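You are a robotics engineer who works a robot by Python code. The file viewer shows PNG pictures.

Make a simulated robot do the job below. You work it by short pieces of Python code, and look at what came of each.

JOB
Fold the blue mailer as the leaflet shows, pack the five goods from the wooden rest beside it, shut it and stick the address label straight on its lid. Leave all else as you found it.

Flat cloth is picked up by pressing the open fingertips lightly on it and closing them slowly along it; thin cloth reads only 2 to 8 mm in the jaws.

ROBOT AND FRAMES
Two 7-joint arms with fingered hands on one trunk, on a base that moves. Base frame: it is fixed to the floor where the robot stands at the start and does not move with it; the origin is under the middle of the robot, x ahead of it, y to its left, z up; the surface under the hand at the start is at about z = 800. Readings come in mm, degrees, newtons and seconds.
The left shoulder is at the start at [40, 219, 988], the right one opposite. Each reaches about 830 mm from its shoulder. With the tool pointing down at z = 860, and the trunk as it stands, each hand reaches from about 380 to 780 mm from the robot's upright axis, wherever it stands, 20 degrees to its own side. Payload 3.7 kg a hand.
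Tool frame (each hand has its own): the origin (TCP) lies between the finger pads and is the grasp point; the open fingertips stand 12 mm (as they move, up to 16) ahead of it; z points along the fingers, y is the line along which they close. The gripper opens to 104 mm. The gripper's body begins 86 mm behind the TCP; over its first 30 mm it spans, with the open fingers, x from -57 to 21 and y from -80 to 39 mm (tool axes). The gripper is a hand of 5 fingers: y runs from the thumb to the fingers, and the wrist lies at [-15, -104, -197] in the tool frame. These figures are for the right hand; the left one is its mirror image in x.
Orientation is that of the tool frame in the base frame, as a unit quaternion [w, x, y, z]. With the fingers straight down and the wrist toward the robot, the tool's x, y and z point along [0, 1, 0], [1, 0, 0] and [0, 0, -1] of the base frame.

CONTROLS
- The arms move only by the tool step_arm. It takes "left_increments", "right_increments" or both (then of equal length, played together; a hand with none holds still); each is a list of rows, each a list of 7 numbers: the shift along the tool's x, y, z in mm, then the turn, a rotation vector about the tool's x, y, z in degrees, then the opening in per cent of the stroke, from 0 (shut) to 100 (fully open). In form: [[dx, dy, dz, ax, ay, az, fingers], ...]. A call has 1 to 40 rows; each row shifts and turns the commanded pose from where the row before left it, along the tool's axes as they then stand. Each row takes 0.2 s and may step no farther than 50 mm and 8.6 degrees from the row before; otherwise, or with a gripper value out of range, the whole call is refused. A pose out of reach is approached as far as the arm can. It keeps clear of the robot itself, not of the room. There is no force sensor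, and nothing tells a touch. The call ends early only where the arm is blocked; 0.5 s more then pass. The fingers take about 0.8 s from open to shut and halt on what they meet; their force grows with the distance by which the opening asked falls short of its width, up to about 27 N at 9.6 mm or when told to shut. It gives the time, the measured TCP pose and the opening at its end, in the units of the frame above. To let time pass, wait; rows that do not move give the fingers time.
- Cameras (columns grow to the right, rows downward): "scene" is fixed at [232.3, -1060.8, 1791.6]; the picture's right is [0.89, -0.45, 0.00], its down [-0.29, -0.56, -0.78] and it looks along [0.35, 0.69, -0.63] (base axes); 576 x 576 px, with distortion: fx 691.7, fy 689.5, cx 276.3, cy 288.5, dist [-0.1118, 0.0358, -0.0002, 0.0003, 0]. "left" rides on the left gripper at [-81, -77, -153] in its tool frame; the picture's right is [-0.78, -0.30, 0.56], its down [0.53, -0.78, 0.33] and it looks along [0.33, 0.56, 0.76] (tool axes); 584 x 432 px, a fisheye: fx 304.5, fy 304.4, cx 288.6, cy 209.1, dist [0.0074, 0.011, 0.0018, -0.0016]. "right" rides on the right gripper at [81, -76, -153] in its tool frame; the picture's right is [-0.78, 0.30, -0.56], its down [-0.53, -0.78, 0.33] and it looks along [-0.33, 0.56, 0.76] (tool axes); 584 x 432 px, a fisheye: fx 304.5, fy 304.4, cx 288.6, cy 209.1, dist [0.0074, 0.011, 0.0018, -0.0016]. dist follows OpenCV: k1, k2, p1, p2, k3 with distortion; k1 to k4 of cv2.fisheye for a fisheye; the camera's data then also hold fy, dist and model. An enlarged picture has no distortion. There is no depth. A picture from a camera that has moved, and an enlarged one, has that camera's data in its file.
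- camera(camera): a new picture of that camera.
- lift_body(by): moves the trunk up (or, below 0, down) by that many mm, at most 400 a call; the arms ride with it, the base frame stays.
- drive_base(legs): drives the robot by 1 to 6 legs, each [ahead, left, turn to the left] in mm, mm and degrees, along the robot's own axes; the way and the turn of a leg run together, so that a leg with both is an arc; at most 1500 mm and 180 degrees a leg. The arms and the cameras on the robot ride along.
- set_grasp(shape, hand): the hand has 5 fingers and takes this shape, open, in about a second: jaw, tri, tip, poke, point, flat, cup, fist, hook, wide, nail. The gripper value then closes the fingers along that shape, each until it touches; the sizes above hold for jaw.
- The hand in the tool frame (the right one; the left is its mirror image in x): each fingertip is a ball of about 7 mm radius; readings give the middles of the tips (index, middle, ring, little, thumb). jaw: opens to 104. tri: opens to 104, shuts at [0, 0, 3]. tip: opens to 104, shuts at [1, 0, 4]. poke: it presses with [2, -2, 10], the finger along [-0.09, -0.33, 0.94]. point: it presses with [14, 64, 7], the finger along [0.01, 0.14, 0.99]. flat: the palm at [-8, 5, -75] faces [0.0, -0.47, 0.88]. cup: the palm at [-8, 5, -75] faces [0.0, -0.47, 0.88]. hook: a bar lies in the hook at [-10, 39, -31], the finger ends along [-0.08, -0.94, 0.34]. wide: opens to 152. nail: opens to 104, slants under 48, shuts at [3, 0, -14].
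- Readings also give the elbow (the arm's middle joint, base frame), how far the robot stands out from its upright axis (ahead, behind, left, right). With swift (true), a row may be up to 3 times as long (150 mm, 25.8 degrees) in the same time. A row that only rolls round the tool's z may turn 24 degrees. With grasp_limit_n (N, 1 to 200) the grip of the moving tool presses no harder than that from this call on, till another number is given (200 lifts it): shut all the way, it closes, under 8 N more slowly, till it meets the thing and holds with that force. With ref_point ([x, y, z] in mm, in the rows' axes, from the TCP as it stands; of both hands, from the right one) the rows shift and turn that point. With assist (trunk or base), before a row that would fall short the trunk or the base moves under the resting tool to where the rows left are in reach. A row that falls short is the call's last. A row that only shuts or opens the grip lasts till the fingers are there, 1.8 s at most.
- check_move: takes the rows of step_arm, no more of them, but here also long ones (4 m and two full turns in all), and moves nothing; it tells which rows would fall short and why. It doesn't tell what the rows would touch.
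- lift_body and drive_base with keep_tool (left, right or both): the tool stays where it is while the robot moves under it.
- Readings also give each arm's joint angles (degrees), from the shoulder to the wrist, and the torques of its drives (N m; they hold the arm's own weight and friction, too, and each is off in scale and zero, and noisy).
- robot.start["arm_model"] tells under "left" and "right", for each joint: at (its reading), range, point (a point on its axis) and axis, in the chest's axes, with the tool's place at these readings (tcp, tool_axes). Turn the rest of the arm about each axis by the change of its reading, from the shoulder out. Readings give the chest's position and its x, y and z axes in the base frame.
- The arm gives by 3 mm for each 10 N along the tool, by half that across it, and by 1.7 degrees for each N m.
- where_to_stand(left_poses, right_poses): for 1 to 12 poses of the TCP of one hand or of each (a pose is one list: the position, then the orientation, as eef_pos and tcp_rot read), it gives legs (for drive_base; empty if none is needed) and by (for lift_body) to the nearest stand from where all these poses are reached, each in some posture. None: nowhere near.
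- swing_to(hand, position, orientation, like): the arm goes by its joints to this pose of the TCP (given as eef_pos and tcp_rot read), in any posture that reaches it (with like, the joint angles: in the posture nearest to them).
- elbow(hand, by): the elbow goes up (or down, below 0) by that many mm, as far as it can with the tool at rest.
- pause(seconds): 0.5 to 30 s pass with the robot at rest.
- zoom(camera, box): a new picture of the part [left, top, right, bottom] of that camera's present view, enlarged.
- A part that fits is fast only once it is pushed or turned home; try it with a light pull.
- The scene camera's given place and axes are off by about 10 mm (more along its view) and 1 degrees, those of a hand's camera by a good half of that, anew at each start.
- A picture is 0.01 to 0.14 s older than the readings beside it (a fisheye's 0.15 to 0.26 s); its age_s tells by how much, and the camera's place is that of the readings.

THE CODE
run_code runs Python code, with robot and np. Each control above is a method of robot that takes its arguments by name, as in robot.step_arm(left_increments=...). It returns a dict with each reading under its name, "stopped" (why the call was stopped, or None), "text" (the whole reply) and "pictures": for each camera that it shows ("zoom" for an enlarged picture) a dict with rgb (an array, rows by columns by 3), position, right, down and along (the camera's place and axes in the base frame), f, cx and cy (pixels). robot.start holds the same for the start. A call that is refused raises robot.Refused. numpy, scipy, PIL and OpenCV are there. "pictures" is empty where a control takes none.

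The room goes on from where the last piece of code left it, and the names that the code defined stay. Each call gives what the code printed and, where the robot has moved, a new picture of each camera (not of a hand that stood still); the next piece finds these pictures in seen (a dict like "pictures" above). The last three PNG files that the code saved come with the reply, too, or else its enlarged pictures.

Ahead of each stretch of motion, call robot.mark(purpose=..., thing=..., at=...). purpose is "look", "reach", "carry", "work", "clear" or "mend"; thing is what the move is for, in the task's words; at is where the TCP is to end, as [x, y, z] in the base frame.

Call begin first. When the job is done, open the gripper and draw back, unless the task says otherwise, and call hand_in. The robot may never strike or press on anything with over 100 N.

Request:
begin()

```text
The code runs in /workdir/runs/start0.
t: 0.0
left_eef_pos: [420.5, 247.6, 1056.7]
left_tcp_rot: [0.0, 0.707, 0.707, -0.001]
left_finger_gap: 103.5
left_shape: jaw
left_fingertips: [[-5.5, 57.7, 3.4], [11.1, 59.1, 4.5], [28.4, 59.5, -0.3], [43.2, 56.7, -18.6], [0.2, -58.6, 2.4]]
left_joint angles: [118.4, 56.5, -70.0, 109.3, 89.8, -103.6, 52.0]
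left_joint torques: [10.15, -2.18, 5.03, -1.58, -0.59, 0.32, -0.01]
left_elbow: [205.0, 473.8, 1084.1]
right_eef_pos: [359.1, -30.1, 1001.3]
right_tcp_rot: [0.0, 0.707, 0.707, 0.0]
right_finger_gap: 103.7
right_shape: jaw
right_fingertips: [[5.9, 58.0, 3.3], [-11.1, 58.6, 3.8], [-28.0, 58.6, 0.5], [-43.6, 56.3, -18.8], [0.3, -59.8, 2.3]]
right_joint angles: [120.5, 24.4, -75.1, 118.7, 90.6, -103.5, 93.6]
right_joint torques: [13.69, 1.3, 4.84, -2.99, -0.82, 0.0, -0.05]
right_elbow: [290.8, -330.0, 1142.9]
trunk travel left (down, up): [-225.0, 246.0]
robot x, y, heading: [-2.8, 2.8, 0.1]
stands out: [497.0, 428.0, 548.0, 397.0]
chest position: [0.3, 1.3, 987.1]
chest axes: [[1.0, 0.0, -0.0009], [0.0, 1.0, -0.001], [0.0009, 0.001, 1.0]]
at 0 s; pictures: scene, right, left
```

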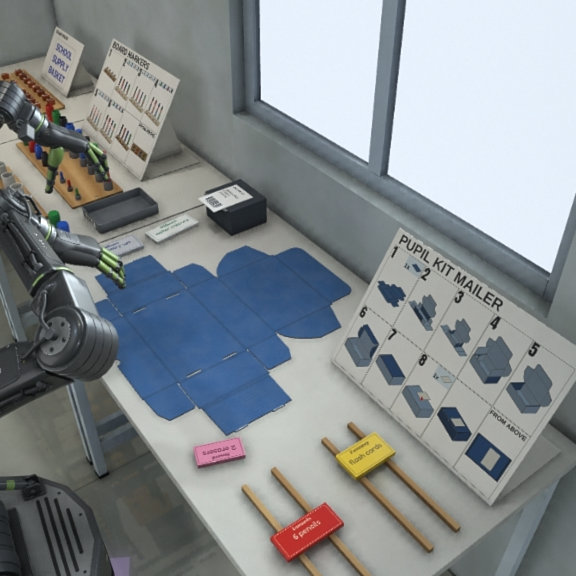

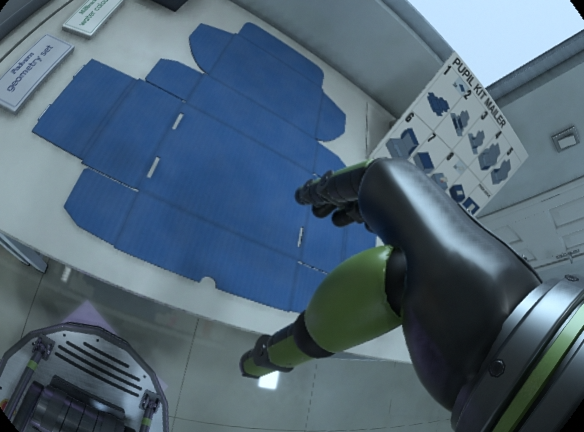

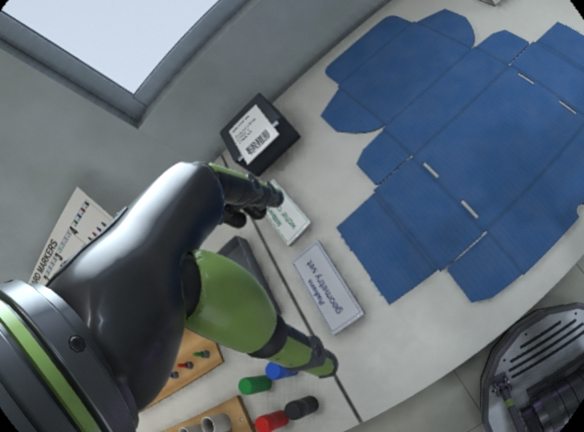

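```python
from PIL import Image
import cv2, os, json
print(os.getcwd())
print(robot.start.keys())
print(robot.start['arm_model'])
for k,v in robot.start['pictures'].items():
    print(k, {a:b for a,b in v.items() if a!='rgb'})
r=robot.zoom(camera='scene', box=[320,220,576,510])
print(r['text'])
print({a:b for a,b in r['pictures']['zoom'].items() if a!='rgb'}, r['pictures']['zoom']['rgb'].shape)
```

```text
/workdir/runs/start0
dict_keys(['stopped', 'text', 't', 'left_eef_pos', 'left_tcp_rot', 'left_finger_gap', 'left_shape', 'left_fingertips', 'left_joint angles', 'left_joint torques', 'left_elbow', 'right_eef_pos', 'right_tcp_rot', 'right_finger_gap', 'right_shape', 'right_fingertips', 'right_joint angles', 'right_joint torques', 'right_elbow', 'trunk travel left (down, up)', 'robot x, y, heading', 'stands out', 'chest position', 'chest axes', 'pictures', 'arm_model'])
{'left': {'at': [118.42, 56.51, -70.05, 109.29, 89.75, -103.59, 52.02], 'range': [[-66.0, 170.0], [-23.0, 147.0], [-147.0, 147.0], [2.0, 144.0], [-164.0, 164.0], [-115.0, 115.0], [-172.0, 172.0]], 'point': [[39.1, 149.6, 0.8], [39.1, 218.1, 0.8], [85.2, 297.5, 26.0], [203.5, 472.2, 98.0], [247.6, 412.8, 158.8], [314.7, 260.3, 268.0], [347.8, 260.3, 224.1]], 'axis': [[0.0, -1.0, -0.001], [-0.4768, -0.0009, 0.879], [-0.485, -0.8337, -0.2639], [0.6983, -0.1876, -0.6908], [-0.3366, 0.7657, -0.5482], [-0.6287, -0.6161, -0.4745], [-0.6023, -0.0002, 0.7982]], 'slides': [False, False, False, False, False, False, False], 'tcp': [419.2, 245.3, 70.8], 'tool_axes': [[-0.0009, 1.0, -0.0004], [1.0, 0.0009, 0.0007], [0.0007, -0.0004, -1.0]]}, 'right': {'at': [120.47, 24.44, -75.07, 118.69, 90.58, -103.48, 93.58], 'range': [[-66.0, 170.0], [-23.0, 147.0], [-147.0, 147.0], [2.0, 144.0], [-164.0, 164.0], [-115.0, 115.0],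 [-172.0, 172.0]], 'point': [[39.1, -151.6, 0.5], [39.1, -220.2, 0.4], [113.7, -259.6, 44.4], [292.1, -334.0, 155.4], [290.2, -241.9, 181.8], [252.5, -48.7, 212.1], [285.7, -48.6, 168.2]], 'axis': [[0.0, -1.0, -0.001], [0.5078, 0.0009, -0.8615], [0.7843, -0.4142, 0.4619], [-0.5825, -0.2354, 0.778], [-0.1892, 0.9701, 0.1519], [0.7963, 0.0611, 0.6017], [0.6028, 0.0022, -0.7979]], 'slides': [False, False, False, False, False, False, False], 'tcp': [357.2, -33.2, 15.0], 'tool_axes': [[-0.0003, 1.0, 0.0026], [1.0, 0.0003, 0.0012], [0.0012, 0.0026, -1.0]]}}
scene {'position': array([  232.3, -1060.8,  1791.6]), 'right': array([ 0.8909, -0.4541,  0.    ]), 'down': array([-0.2859, -0.5609, -0.7769]), 'along': array([ 0.3528,  0.6922, -0.6296]), 'f': 691.7, 'cx': 276.3, 'cy': 288.5, 'fy': 689.5, 'dist': array([-0.1118,  0.0358, -0.0002,  0.0003,  0.    ]), 'model': 'radial', 'age_s': 0.056}
right {'position': array([ 283.1,   50.5, 1154.4]), 'right': array([ 0.2958, -0.7761,  0.557 ]), 'down': array([-0.7755, -0.5355, -0.3343]), 'along': array([ 0.5578, -0.3331, -0.7603]), 'f': 304.5, 'cx': 288.6, 'cy': 209.1, 'fy': 304.4, 'dist': array([ 0.0074,  0.011 ,  0.0018, -0.0016]), 'model': 'fisheye', 'age_s': 0.188}
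left {'position': array([ 344.5,  165.9, 1208.1]), 'right': array([-0.2955, -0.7779, -0.5544]), 'down': array([-0.7779,  0.5328, -0.333 ]), 'along': array([ 0.5545,  0.3329, -0.7627]), 'f': 304.5, 'cx': 288.6, 'cy': 209.1, 'fy': 304.4, 'dist': array([ 0.0074,  0.011 ,  0.0018, -0.0016]), 'model': 'fisheye', 'age_s': 0.246}
1.92 times; it has an f, cx and cy of its own
{'position': array([  232.3, -1060.8,  1791.6]), 'right': array([ 0.8909, -0.4541,  0.    ]), 'down': array([-0.2859, -0.5609, -0.7769]), 'along': array([ 0.3528,  0.6922, -0.6296]), 'f': 1329.8, 'cx': -24.7, 'cy': 134.9, 'age_s': 0.056} (576, 576, 3)
at 0 s; pictures: 002_zoom.png
```

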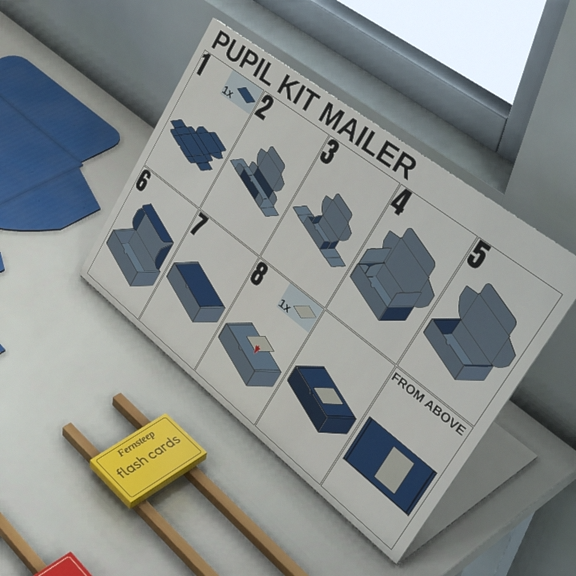

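```python
def Z(cam, box, name=None):
    r=robot.zoom(camera=cam, box=[int(round(b)) for b in box])
    p=r['pictures']['zoom']
    if name: Image.fromarray(p['rgb']).save(name)
    return p
a=Z('scene',[365,255,455,345],'a.png')
b=Z('scene',[425,305,525,405],'b.png')
c=Z('scene',[335,310,435,410],'c.png')
```

```text
at 0 s; pictures: a.png, b.png, c.png
```

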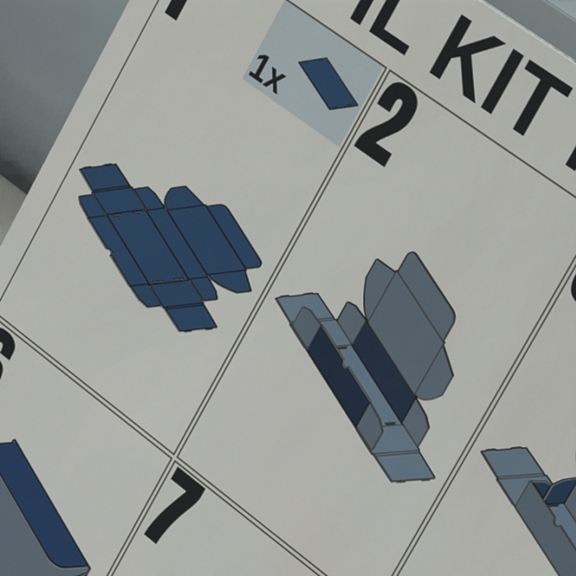

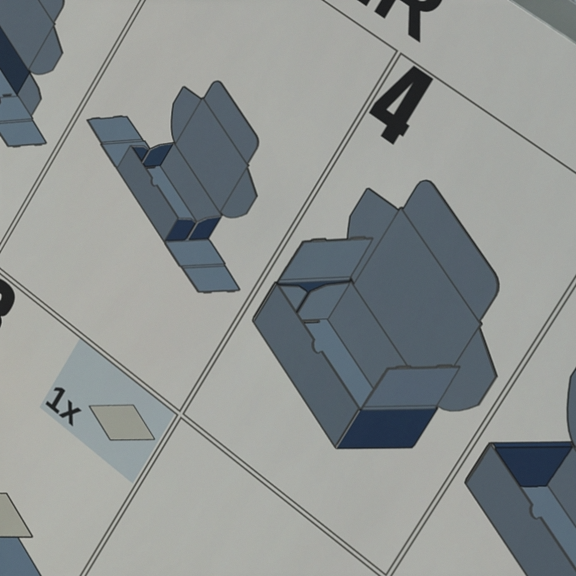

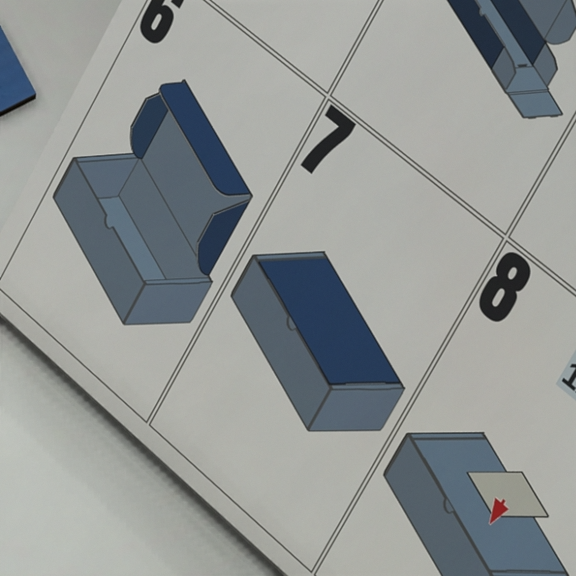

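```python
a=Z('scene',[480,345,570,435],'a.png')
b=Z('scene',[390,360,490,460],'b.png')
c=Z('scene',[440,400,540,500],'c.png')
```

```text
at 0 s; pictures: a.png, b.png, c.png
```

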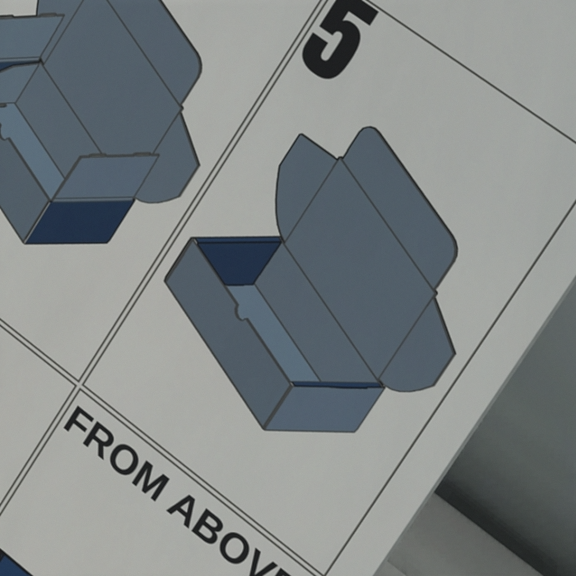

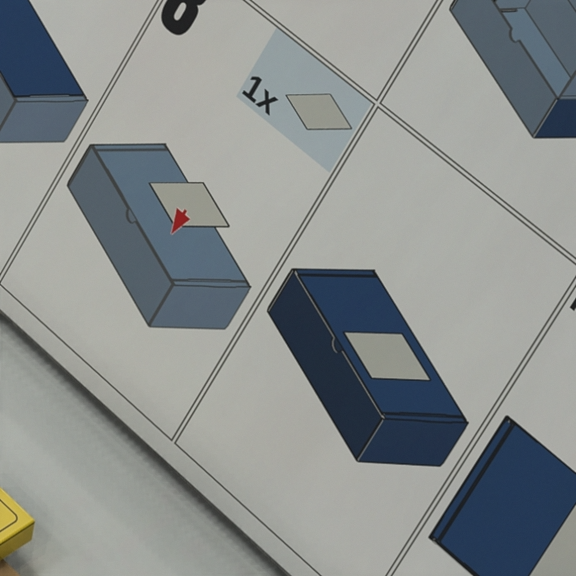

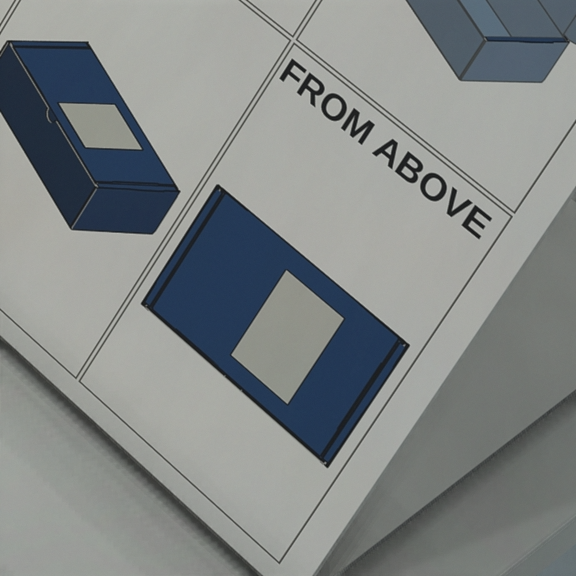

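```python
a=Z('scene',[80,200,370,490],'a.png')
b=Z('scene',[90,160,290,290],'b.png')
c=Z('scene',[180,376,480,576],'c.png')
```

```text
at 0 s; pictures: a.png, b.png, c.png
```

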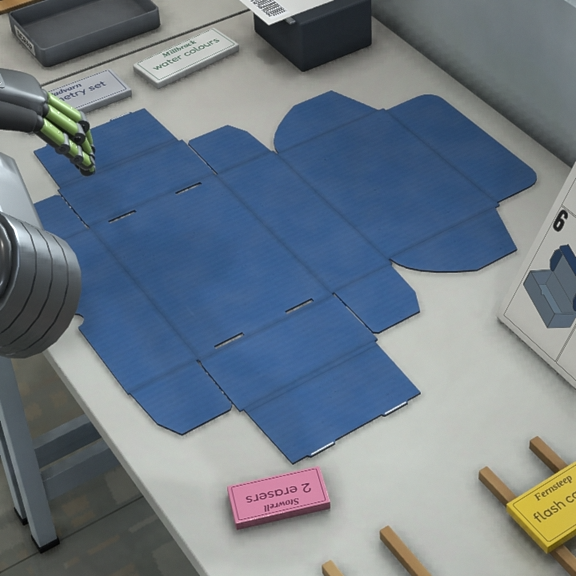

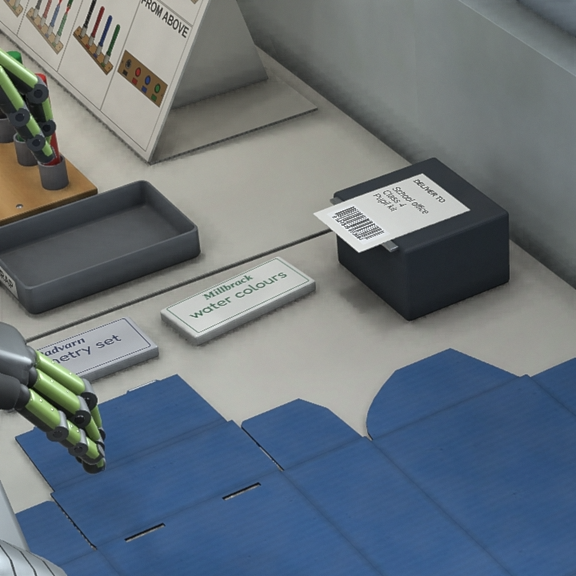

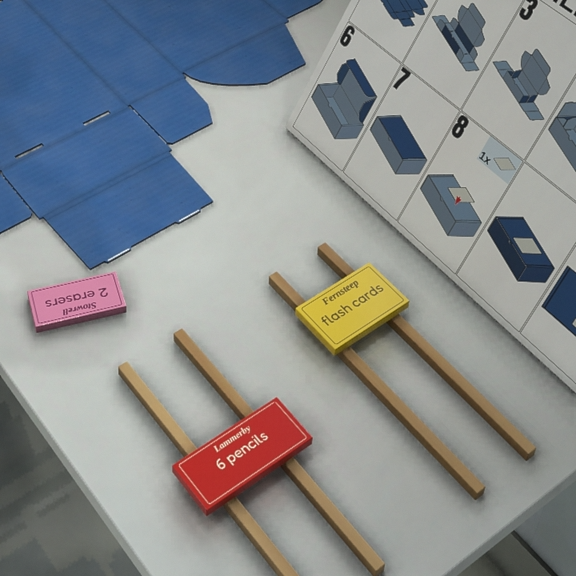

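```python
from scipy.spatial.transform import Rotation as Rot
np.set_printoptions(precision=1, suppress=True, linewidth=160)
def camR(p): return np.array([p['right'],p['down'],p['along']],float)
def proj(p,P):
    P=np.asarray(P,float); sh=P.shape[:-1]; P=P.reshape(-1,3)
    X=(P-np.array(p['position']))@camR(p).T
    fx=p['f']; fy=p.get('fy',fx); m=p.get('model')
    if m=='fisheye':
        r=np.hypot(X[:,0],X[:,1]); th=np.arctan2(r,X[:,2]); k=p['dist']
        td=th*(1+k[0]*th**2+k[1]*th**4+k[2]*th**6+k[3]*th**8)
        s=td/np.maximum(r,1e-9); u=fx*X[:,0]*s+p['cx']; v=fy*X[:,1]*s+p['cy']
    else:
        z=np.where(X[:,2]>1,X[:,2],np.nan)
        x=X[:,0]/z; y=X[:,1]/z
        if m=='radial':
            k=p['dist']; r2=x*x+y*y; f=1+k[0]*r2+k[1]*r2**2+k[4]*r2**3
            x,y=x*f+2*k[2]*x*y+k[3]*(r2+2*x*x), y*f+k[2]*(r2+2*y*y)+2*k[3]*x*y
        u=fx*x+p['cx']; v=fy*y+p['cy']
    return np.stack([u,v],-1).reshape(sh+(2,))
def ray(p,uv):
    uv=np.asarray(uv,float).reshape(-1,2)
    fx=p['f']; fy=p.get('fy',fx); m=p.get('model')
    K=np.array([[fx,0,p['cx']],[0,fy,p['cy']],[0,0,1.]])
    if m=='fisheye':
        x=(uv[:,0]-p['cx'])/fx; y=(uv[:,1]-p['cy'])/fy; td=np.hypot(x,y); th=td.copy(); k=p['dist']
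        for _ in range(20): th=td/(1+k[0]*th**2+k[1]*th**4+k[2]*th**6+k[3]*th**8)
        s=np.sin(th)/np.maximum(td,1e-9); d=np.stack([x*s,y*s,np.cos(th)],-1)
    else:
        if m=='radial': xy=cv2.undistortPoints(uv.reshape(-1,1,2),K,np.array(p['dist'],float)).reshape(-1,2)
        else: xy=np.stack([(uv[:,0]-p['cx'])/fx,(uv[:,1]-p['cy'])/fy],-1)
        d=np.c_[xy,np.ones(len(xy))]
    d=d@camR(p); return d/np.linalg.norm(d,axis=1,keepdims=True)
def onz(p,uv,z):
    d=ray(p,uv); o=np.array(p['position'],float); t=(z-o[2])/d[:,2]
    return np.squeeze(o+d*t[:,None])
def onplane(p,uv,P0,n):
    d=ray(p,uv); o=np.array(p['position'],float); n=np.array(n,float); t=((np.array(P0)-o)@n)/(d@n)
    return np.squeeze(o+d*t[:,None])
def tri(obs):
    A=np.zeros((3,3)); b=np.zeros(3); L=[]
    for p,uv in obs:
        d=ray(p,uv)[0]; o=np.array(p['position'],float); M=np.eye(3)-np.outer(d,d); A+=M; b+=M@o; L.append((M,o))
    X=np.linalg.solve(A,b); return X,[float(np.linalg.norm(M@(X-o))) for M,o in L]
def ortho(p,z,xr,yr,s=1.0,grid=50):
    # picture: up = +x, left = +y
    xs=np.arange(xr[1],xr[0],-1/s); ys=np.arange(yr[1],yr[0],-1/s)
    Xg,Yg=np.meshgrid(xs,ys,indexing='ij'); uv=proj(p,np.stack([Xg,Yg,np.full_like(Xg,z)],-1))
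    uv=np.nan_to_num(uv,nan=-10)
    im=cv2.remap(p['rgb'],uv[...,0].astype(np.float32),uv[...,1].astype(np.float32),cv2.INTER_CUBIC)
    im=np.ascontiguousarray(im)
    if grid:
        for x in range(int(np.ceil(xr[0]/grid))*grid,int(xr[1]),grid):
            r=int(round((xr[1]-x)*s)); cv2.line(im,(0,r),(8,r),(255,255,0),1); cv2.putText(im,str(x),(10,r+4),0,0.35,(255,255,0),1)
            for y in range(int(np.ceil(yr[0]/grid))*grid,int(yr[1]),grid):
                c=int(round((yr[1]-y)*s)); cv2.circle(im,(c,r),1,(255,0,0),-1)
        for y in range(int(np.ceil(yr[0]/grid))*grid,int(yr[1]),grid):
            c=int(round((yr[1]-y)*s)); cv2.line(im,(c,0),(c,8),(255,255,0),1); cv2.putText(im,str(y),(c-12,20),0,0.35,(255,255,0),1)
    return im
def save(im,n): Image.fromarray(im).save(n)
S0=robot.start['pictures']
save(ortho(S0['scene'],800,(200,900),(-850,400),0.85),'a.png')
save(ortho(S0['right'],800,(200,900),(-850,400),0.85),'b.png')
save(ortho(S0['left'],800,(200,900),(-850,400),0.85),'c.png')
```

```text
at 0 s; pictures: a.png, b.png, c.png
```

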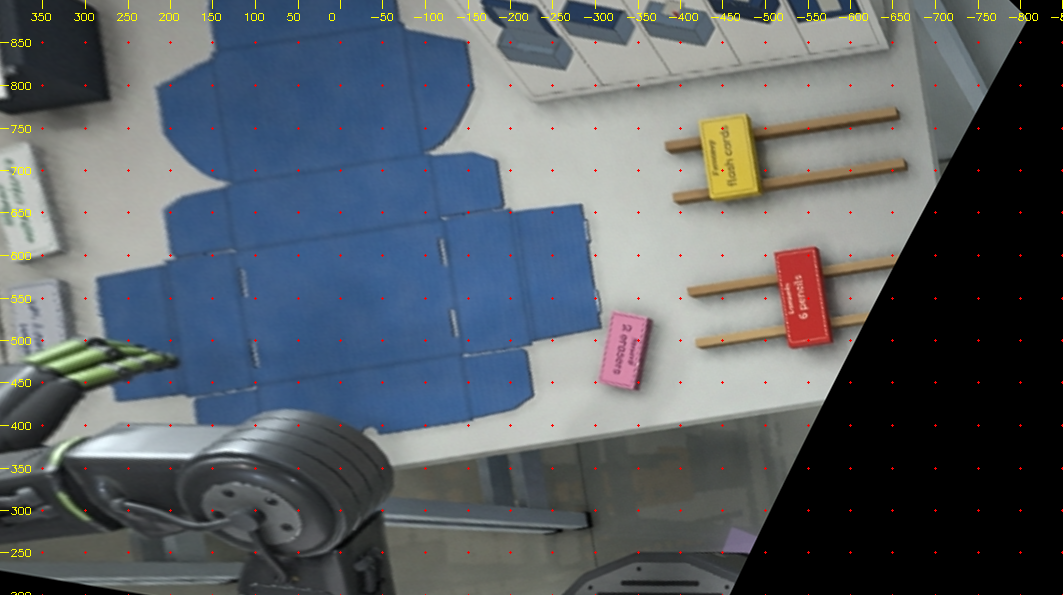

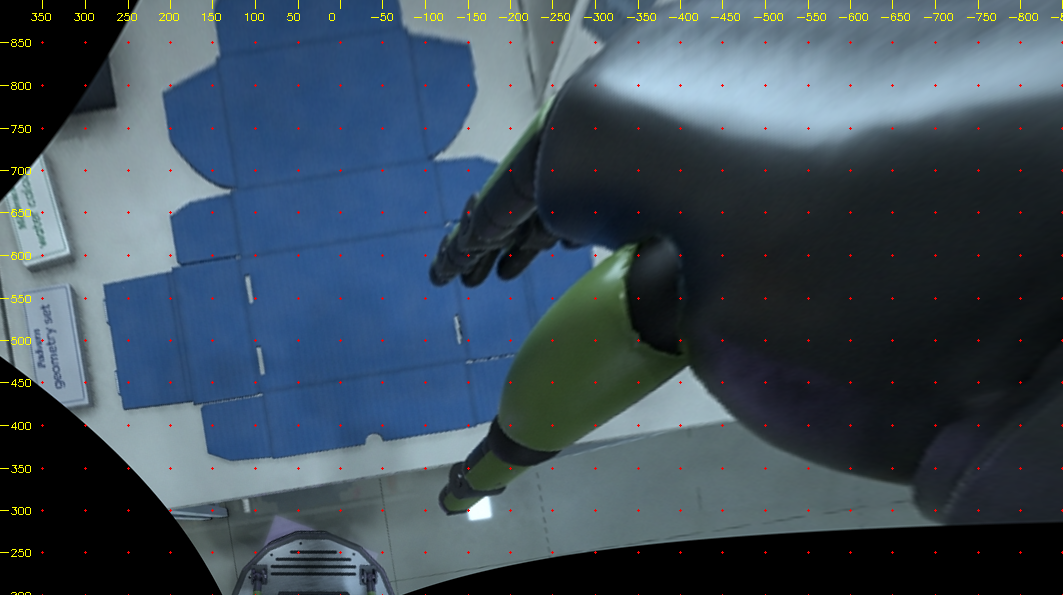

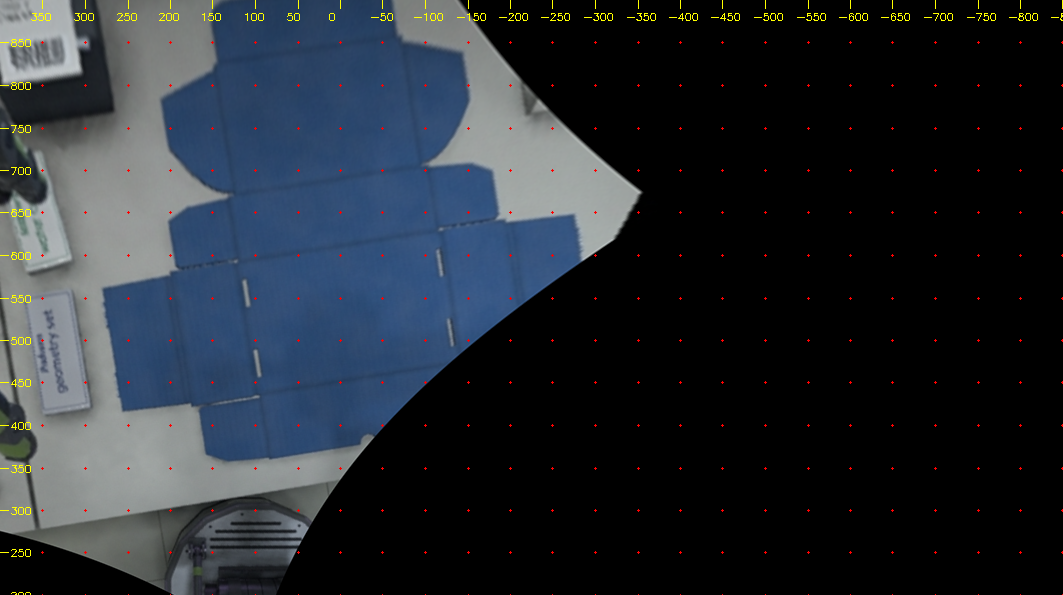

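```python
def tiles(cam, box, n, m, ov=8):
    out=[]; xs=np.linspace(box[0],box[2],n+1); ys=np.linspace(box[1],box[3],m+1)
    W,H=(576,576) if cam=='scene' else (584,432)
    for i in range(n):
        for j in range(m):
            out.append(Z(cam,[max(0,xs[i]-ov),max(0,ys[j]-ov),min(W,xs[i+1]+ov),min(H,ys[j+1]+ov)]))
    return out
def render(ps,P):
    acc=np.zeros(P.shape[:-1]+(3,)); best=np.full(P.shape[:-1],-1e9)
    for p in ps:
        uv=np.nan_to_num(proj(p,P),nan=-1000); h,w=p['rgb'].shape[:2]
        d=np.minimum(np.minimum(uv[...,0],w-1-uv[...,0]),np.minimum(uv[...,1],h-1-uv[...,1]))
        im=cv2.remap(p['rgb'],uv[...,0].astype(np.float32),uv[...,1].astype(np.float32),cv2.INTER_CUBIC)
        mk=(d>best)&(d>=0); acc[mk]=im[mk]; best=np.where(mk,d,best)
    return acc.astype(np.uint8)
def orthoM(ps,z,xr,yr,s=1.0,grid=50,T=None,gain=1.0):
    xs=np.arange(xr[1],xr[0],-1/s); ys=np.arange(yr[1],yr[0],-1/s)
    Xg,Yg=np.meshgrid(xs,ys,indexing='ij'); P=np.stack([Xg,Yg,np.full_like(Xg,z)],-1)
    if T is not None: P=P@T[:3,:3].T+T[:3,3]
    im=np.ascontiguousarray(np.clip(render(ps,P)*gain,0,255).astype(np.uint8))
    if grid:
        for x in range(int(np.ceil(xr[0]/grid))*grid,int(xr[1]),grid):
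            r=int(round((xr[1]-x)*s)); cv2.line(im,(0,r),(8,r),(255,255,0),1); cv2.putText(im,str(x),(10,r+4),0,0.35,(255,255,0),1)
            for y in range(int(np.ceil(yr[0]/grid))*grid,int(yr[1]),grid):
                c=int(round((yr[1]-y)*s)); cv2.circle(im,(c,r),1,(255,0,0),-1)
        for y in range(int(np.ceil(yr[0]/grid))*grid,int(yr[1]),grid):
            c=int(round((yr[1]-y)*s)); cv2.line(im,(c,0),(c,8),(255,255,0),1); cv2.putText(im,str(y),(c-12,20),0,0.35,(255,255,0),1)
    return im
Ts=tiles('scene',[80,160,480,576],4,4)
Tr=tiles('right',[0,0,400,340],4,4)
Tl=tiles('left',[200,0,584,360],4,4)
print(Tr[5]['rgb'].shape, Tr[5]['f'], Tr[5]['along'], Tr[6]['along'])
save(orthoM(Ts,803,(330,980),(-340,400),1.6,gain=1.3),'a.png')
save(orthoM(Tr,803,(330,980),(-340,400),1.6,gain=1.3),'b.png')
save(orthoM(Tl,803,(330,980),(-340,400),1.6,gain=1.3),'c.png')
```

```text
(584, 584, 3) 1091.1 [ 0.6 -0.3 -0.8] [ 0.6 -0.3 -0.8]
at 0 s; pictures: a.png, b.png, c.png
```

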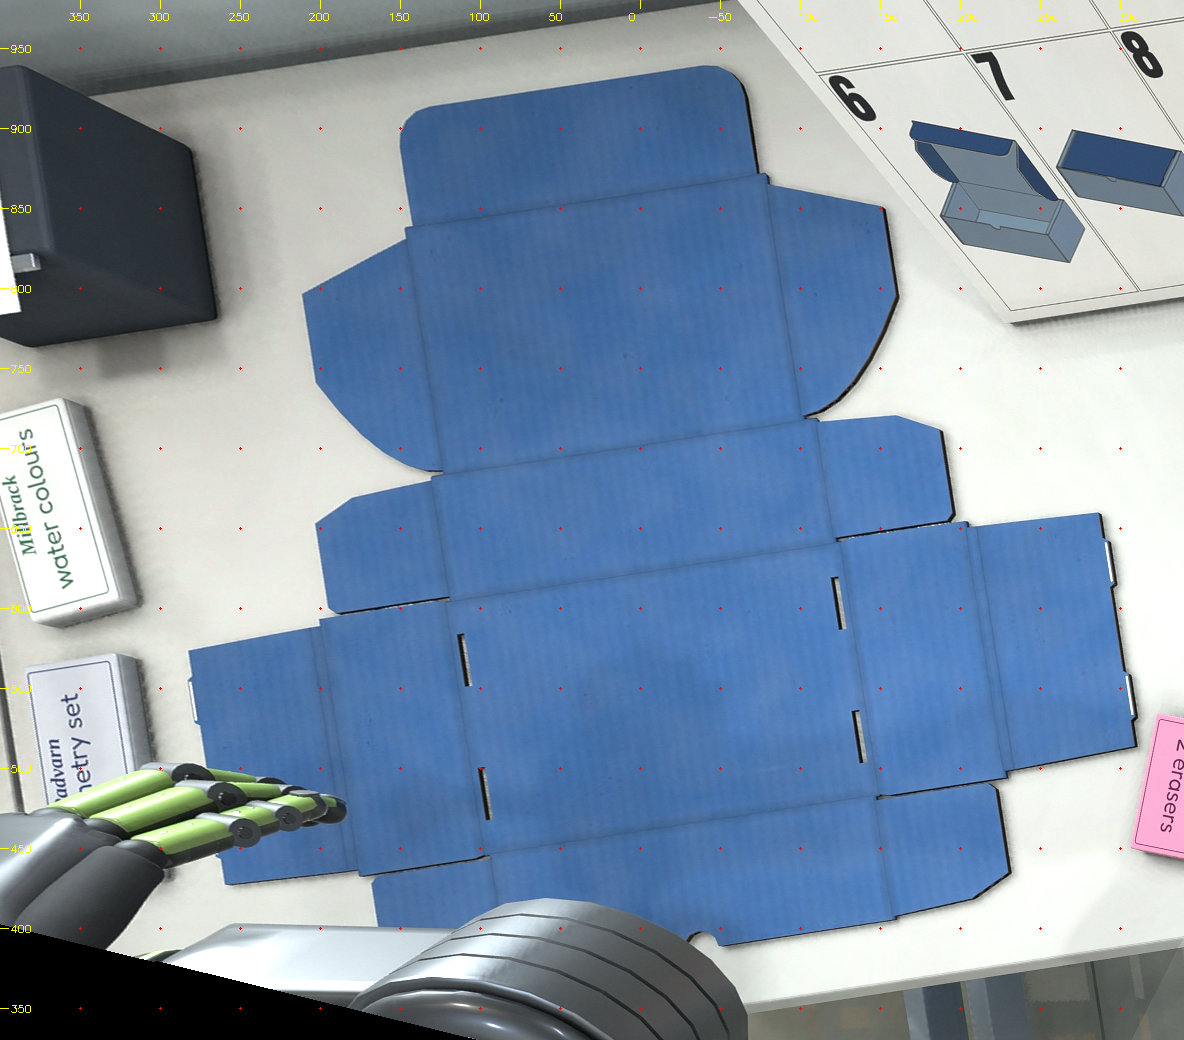

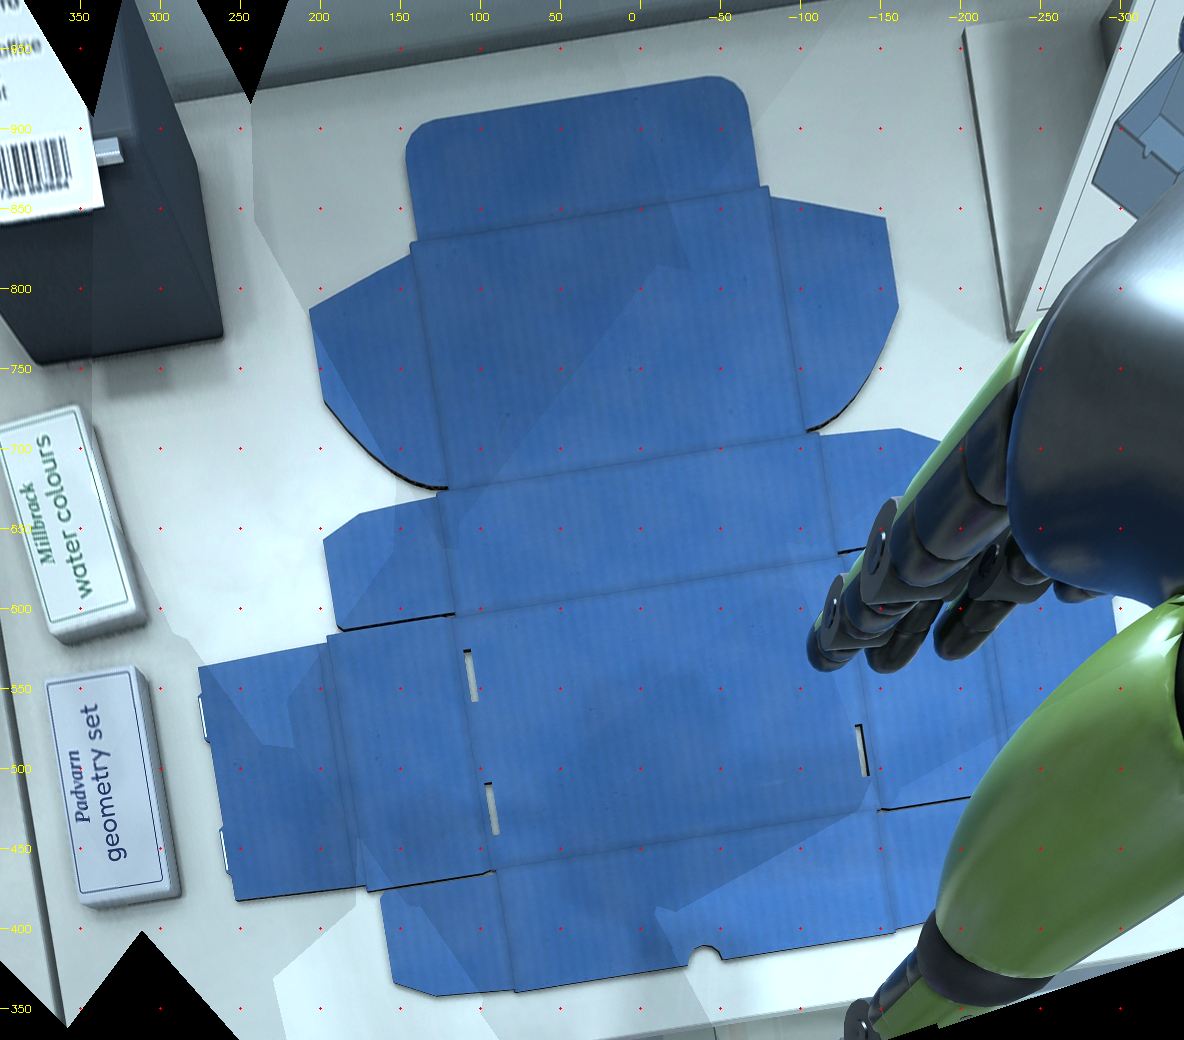

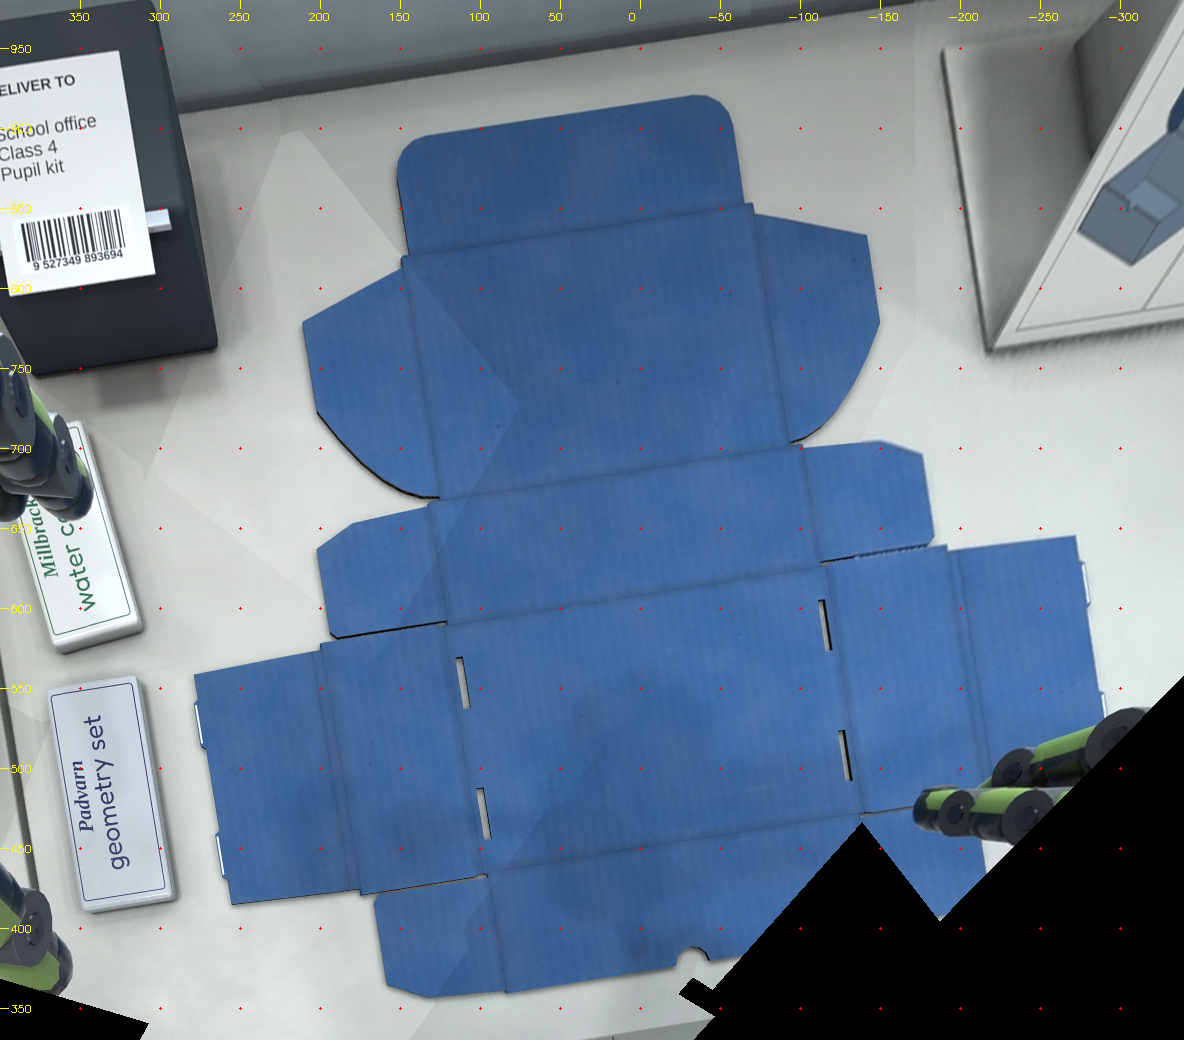

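```python
import time
def q2R(q): return Rot.from_quat([q[1],q[2],q[3],q[0]]).as_matrix()
def R2q(R):
    q=Rot.from_matrix(R).as_quat(); return [float(q[3]),float(q[0]),float(q[1]),float(q[2])]
def pose(st,h): return np.array(st[h+'_eef_pos'],float), q2R(st[h+'_tcp_rot'])
def tips(st,h):
    p,R=pose(st,h); return p+np.array(st[h+'_fingertips'])@R.T
ST=robot.start
def overlay(p,pts,r=7,col=(255,0,0),gain=1.0):
    im=np.ascontiguousarray(np.clip(p['rgb']*gain,0,255).astype(np.uint8))
    for P in pts:
        uv=proj(p,P); 
        if np.isnan(uv).any(): continue
        dz=(np.array(P)-p['position'])@np.array(p['along'])
        cv2.circle(im,(int(round(uv[0])),int(round(uv[1]))),max(1,int(round(p['f']*r/dz))),col,1)
    return im
allt=np.r_[tips(ST,'left'),tips(ST,'right')]
zr1=Z('right',[275,160,375,260]); zr2=Z('right',[215,315,315,415])
zl1=Z('left',[210,150,310,250]); zl2=Z('left',[270,310,370,410])
zs1=Z('scene',[30,120,130,220]); zs2=Z('scene',[60,220,160,320])
save(np.hstack([overlay(zr1,allt,gain=1.5),overlay(zr2,allt,gain=1.5)]),'a.png')
save(np.hstack([overlay(zl1,allt,gain=1.5),overlay(zl2,allt,gain=1.5)]),'b.png')
save(np.hstack([overlay(zs1,allt,gain=1.5),overlay(zs2,allt,gain=1.5)]),'c.png')
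print(ST['right_eef_pos'],ST['right_tcp_rot'],ST['right_fingertips'])
```

```text
[359.1, -30.1, 1001.3] [0.0, 0.707, 0.707, 0.0] [[5.9, 58.0, 3.3], [-11.1, 58.6, 3.8], [-28.0, 58.6, 0.5], [-43.6, 56.3, -18.8], [0.3, -59.8, 2.3]]
at 0 s; pictures: a.png, b.png, c.png
```

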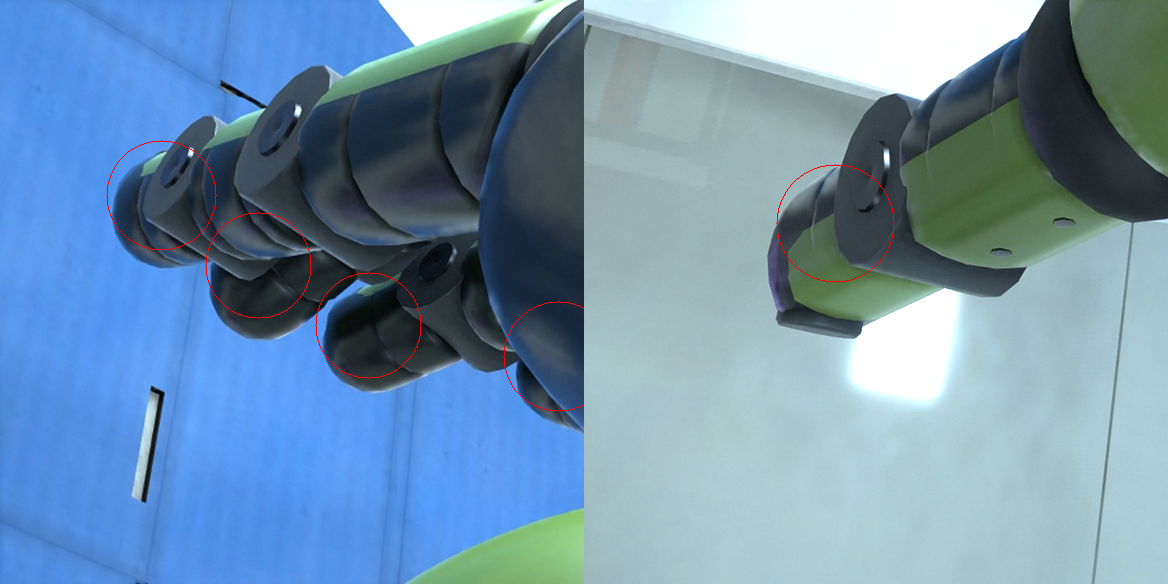

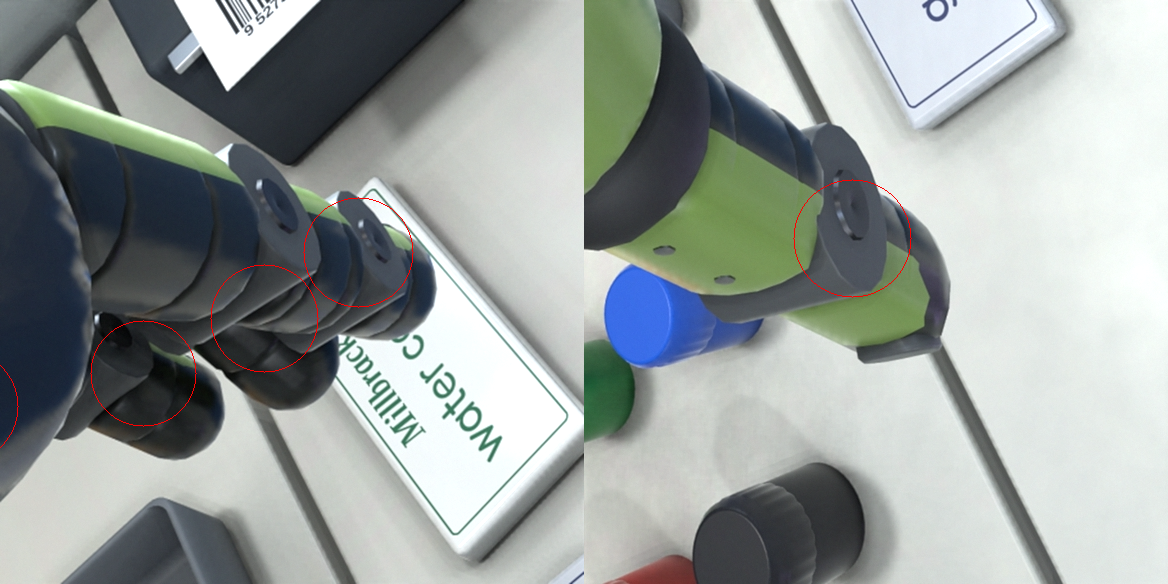

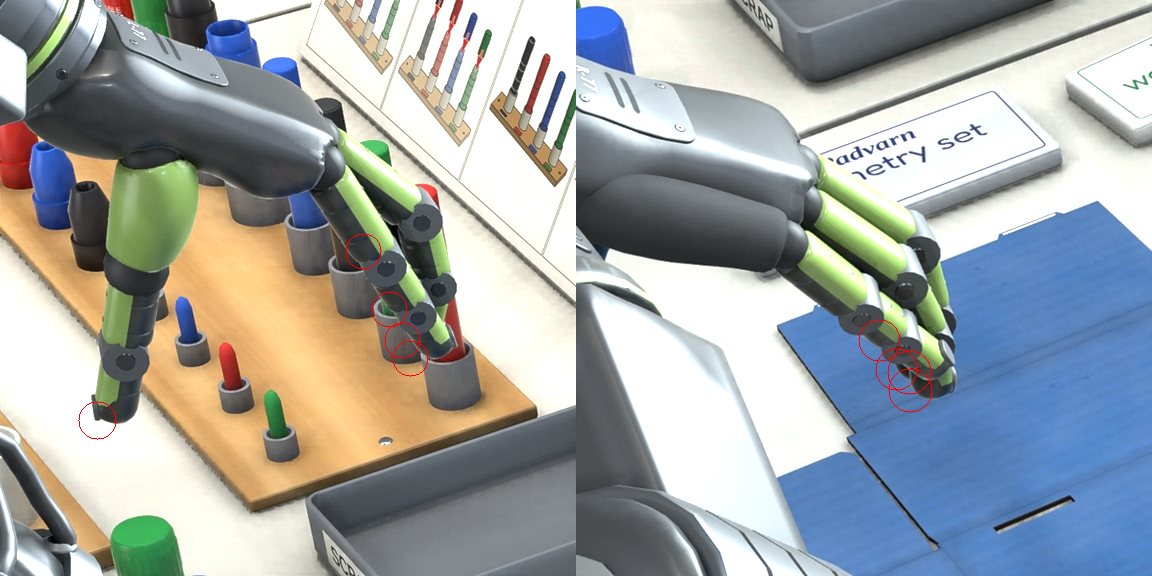

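```python
from scipy.optimize import least_squares
CAL={'scene':np.zeros(6),'left':np.zeros(6),'right':np.zeros(6)}
def corr(p,cam,d=None):
    d=CAL[cam] if d is None else d
    raw=p.get('raw',p)
    R=camR(raw); U,_,Vt=np.linalg.svd(R); R=U@Vt
    q=dict(raw); q['raw']=raw; q['cam']=cam
    q['position']=np.array(raw['position'],float)+R.T@d[:3]
    R2=Rot.from_rotvec(np.radians(d[3:])).as_matrix()@R
    q['right'],q['down'],q['along']=R2
    return q
def o2w(u,v): return np.array([980-v/1.6,400-u/1.6,803.])
C={ 'lfl':[(303,294),(309,309),(303,322)], 'lidL':[(405,228),(410,243),(401,257)], 'lidR':[(767,174),(769,186),(753,203)],
 'rfl':[(885,207),(886,218),(867,235)], 'rfl2':[(897,296),(899,306),(880,322)], 'lbe':[(316,524),(323,540),(317,549)],
 'lbe2':[(352,498),(360,514),(353,523)], 'liwF':[(189,651),(198,667),(194,675)], 'liwN':[(226,884),(236,900),(232,904)],
 'riwF':[(1100,513),None,(1076,536)], 'sLF':[(465,660),(470,675),(463,683)], 'sLN':[(486,793),(492,808),(484,813)],
 'sRN':[(860,736),(862,750),(845,755)], 'sRF':[(839,603),None,(825,625)], 'rbe':[(897,416),(900,428),(882,440)],
 'fwL':[None,(515,992),(505,993)], 'fwR':[(897,918),(895,933),None], 'lowF':[(320,619),(327,636),(320,644)], 'lowN':[(359,875),(367,890),(360,895)],
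 'riwN':[(1136,745),None,None]}
OBS=[]  # (cam,pic,uv,id,sigma_px)
for k,v in C.items():
    for cam,uv in zip(['scene','right','left'],v):
        if uv is not None: OBS.append((cam,S0[cam],proj(S0[cam],o2w(*uv)),k,0.4))
tr=tips(ST,'right'); tl=tips(ST,'left')
KN=[('right',zr1,(162,216),tr[0],6),('right',zr1,(262,287),tr[1],6),('right',zr1,(373,340),tr[2],6),('right',zr2,(240,262),tr[4],10),
    ('left',zl1,(383,285),tl[0],6),('left',zl1,(285,358),tl[1],6),('left',zl1,(173,408),tl[2],6),('left',zl2,(309,288),tl[4],10),
    ('scene',zs1,(118,402),tl[4],4),('scene',zs1,(438,342),tl[0],4)]
def BA(OBS,KN,planar,verbose=True):
    ids=sorted(set(o[3] for o in OBS)); init={}
    for i in ids:
        ob=[(corr(o[1],o[0]),o[2]) for o in OBS if o[3]==i]
        init[i]=onz(ob[0][0],ob[0][1],803) if i in planar else tri(ob)[0]
    x0=np.r_[CAL['scene'],CAL['left'],CAL['right'],803,np.concatenate([init[i] for i in ids])]
    def un(x): return {'scene':x[:6],'left':x[6:12],'right':x[12:18]},x[18],dict(zip(ids,x[19:].reshape(-1,3)))
    def f(x):
        D,z,P=un(x); r=[]
        for cam,p,uv,i,s in OBS: r+=list((proj(corr(p,cam,D[cam]),P[i])-uv)/s)
        for cam,p,uv,X,s in KN: r+=list((proj(corr(p,cam,D[cam]),X)-np.array(uv))/s)
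        for i in ids:
            if i in planar: r.append((P[i][2]-z)/0.3)
        r+=list(D['scene']/np.array([7,7,12,.8,.8,.8]))+list(D['left']/np.array([3,3,5,.5,.5,.5]))+list(D['right']/np.array([3,3,5,.5,.5,.5]))
        r.append((z-803)/10)
        return np.array(r)
    s=least_squares(f,x0,loss='soft_l1'); D,z,P=un(s.x)
    if verbose:
        cov=np.linalg.inv(s.jac.T@s.jac); print('cost',s.cost,'n',len(s.fun),'z',round(z,1),'+-',round(cov[18,18]**.5,1))
        for k in D: print(k,np.round(D[k],2).tolist())
    return D,z,P,s
D,zz,PP,sol=BA(OBS,KN,set(C))
CAL.update(D)
for k,v in PP.items(): print(k,v)
print(np.round(sol.fun[len(OBS)*2:len(OBS)*2+20],1))
```

```text
cost 14.59122197531502 n 167 z 800.2 +- 2.5
scene [-2.33, -5.66, 0.81, 0.34, 0.16, 0.44]
left [-5.06, -5.61, -1.43, 0.19, -0.49, 0.16]
right [0.88, -2.79, 2.2, 0.07, 0.3, 0.36]
fwL [362.   79.3 800.1]
fwR [ 400.6 -160.2  800. ]
lbe [643.8 200.4 800.2]
lbe2 [660.2 177.6 800.2]
lfl [787.  209.5 800.2]
lidL [828.8 147.  800.1]
lidR [865.2 -76.9 800.1]
liwF [563.9 278.4 800.2]
liwN [418.6 254.3 800.2]
lowF [584.1 198.1 800.1]
lowN [425.  172.5 800.2]
rbe [ 715.  -159.6  800.3]
rfl [ 845.6 -150.1  800.1]
rfl2 [ 790.3 -158.3  800.2]
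riwF [ 655.5 -285.6  800.2]
riwN [ 510.4 -309.2  800.2]
sLF [559.8 107.7 800.2]
sLN [477.   93.9 800.2]
sRF [ 597.6 -124.   800.2]
sRN [ 514.7 -137.7  800.2]
[ 0.3 -0.2  0.  -0.3  0.   1.1  0.3 -0.9  0.1  1.   0.6 -0.6 -0.9  0.2 -1.4 -1.5 -0.1  0.2 -1.9 -0. ]
at 0 s; pictures: none, as the robot has not moved
```

```python
def mkT(x,y,a,z=0):
    T=np.eye(4); T[:3,:3]=Rot.from_euler('z',a,degrees=True).as_matrix(); T[:3,3]=[x,y,z]; return T
TB=mkT(537.3,-15.0,9.3)
Tsc=[corr(p,'scene') for p in Ts]; Trc=[corr(p,'right') for p in Tr]; Tlc=[corr(p,'left') for p in Tl]
save(orthoM(Tlc,800.2,(-220,420),(-320,420),1.6,grid=20,T=TB,gain=1.3),'a.png')
save(orthoM(Tsc,800.2,(-220,420),(-700,40),1.6,grid=20,T=TB,gain=1.2),'b.png')
def toB(P): return (np.asarray(P,float)-TB[:3,3])@TB[:3,:3]
for k,v in PP.items(): print(k,toB(v))
```

```text
fwL [-157.8  121.4  800.1]
fwR [-158.4 -121.2  800. ]
lbe [139.9 195.4 800.2]
lbe2 [152.4 170.2 800.2]
lfl [282.7 181.2 800.2]
lidL [313.8 112.8 800.1]
lidR [ 313.6 -114.1  800.1]
liwF [ 73.7 285.2 800.2]
liwN [-73.6 285.  800.2]
lowF [ 80.6 202.7 800.1]
lowN [-80.5 203.1 800.2]
rbe [ 152.  -171.4  800.3]
rfl [ 282.5 -183.1  800.1]
rfl2 [ 226.5 -182.3  800.2]
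riwF [  72.9 -286.1  800.2]
riwN [ -74.1 -286.   800.2]
sLF [ 42.  117.5 800.2]
sLN [-41.9 117.2 800.2]
sRF [  41.9 -117.3  800.2]
sRN [ -42.1 -117.4  800.2]
at 0 s; pictures: a.png, b.png
```

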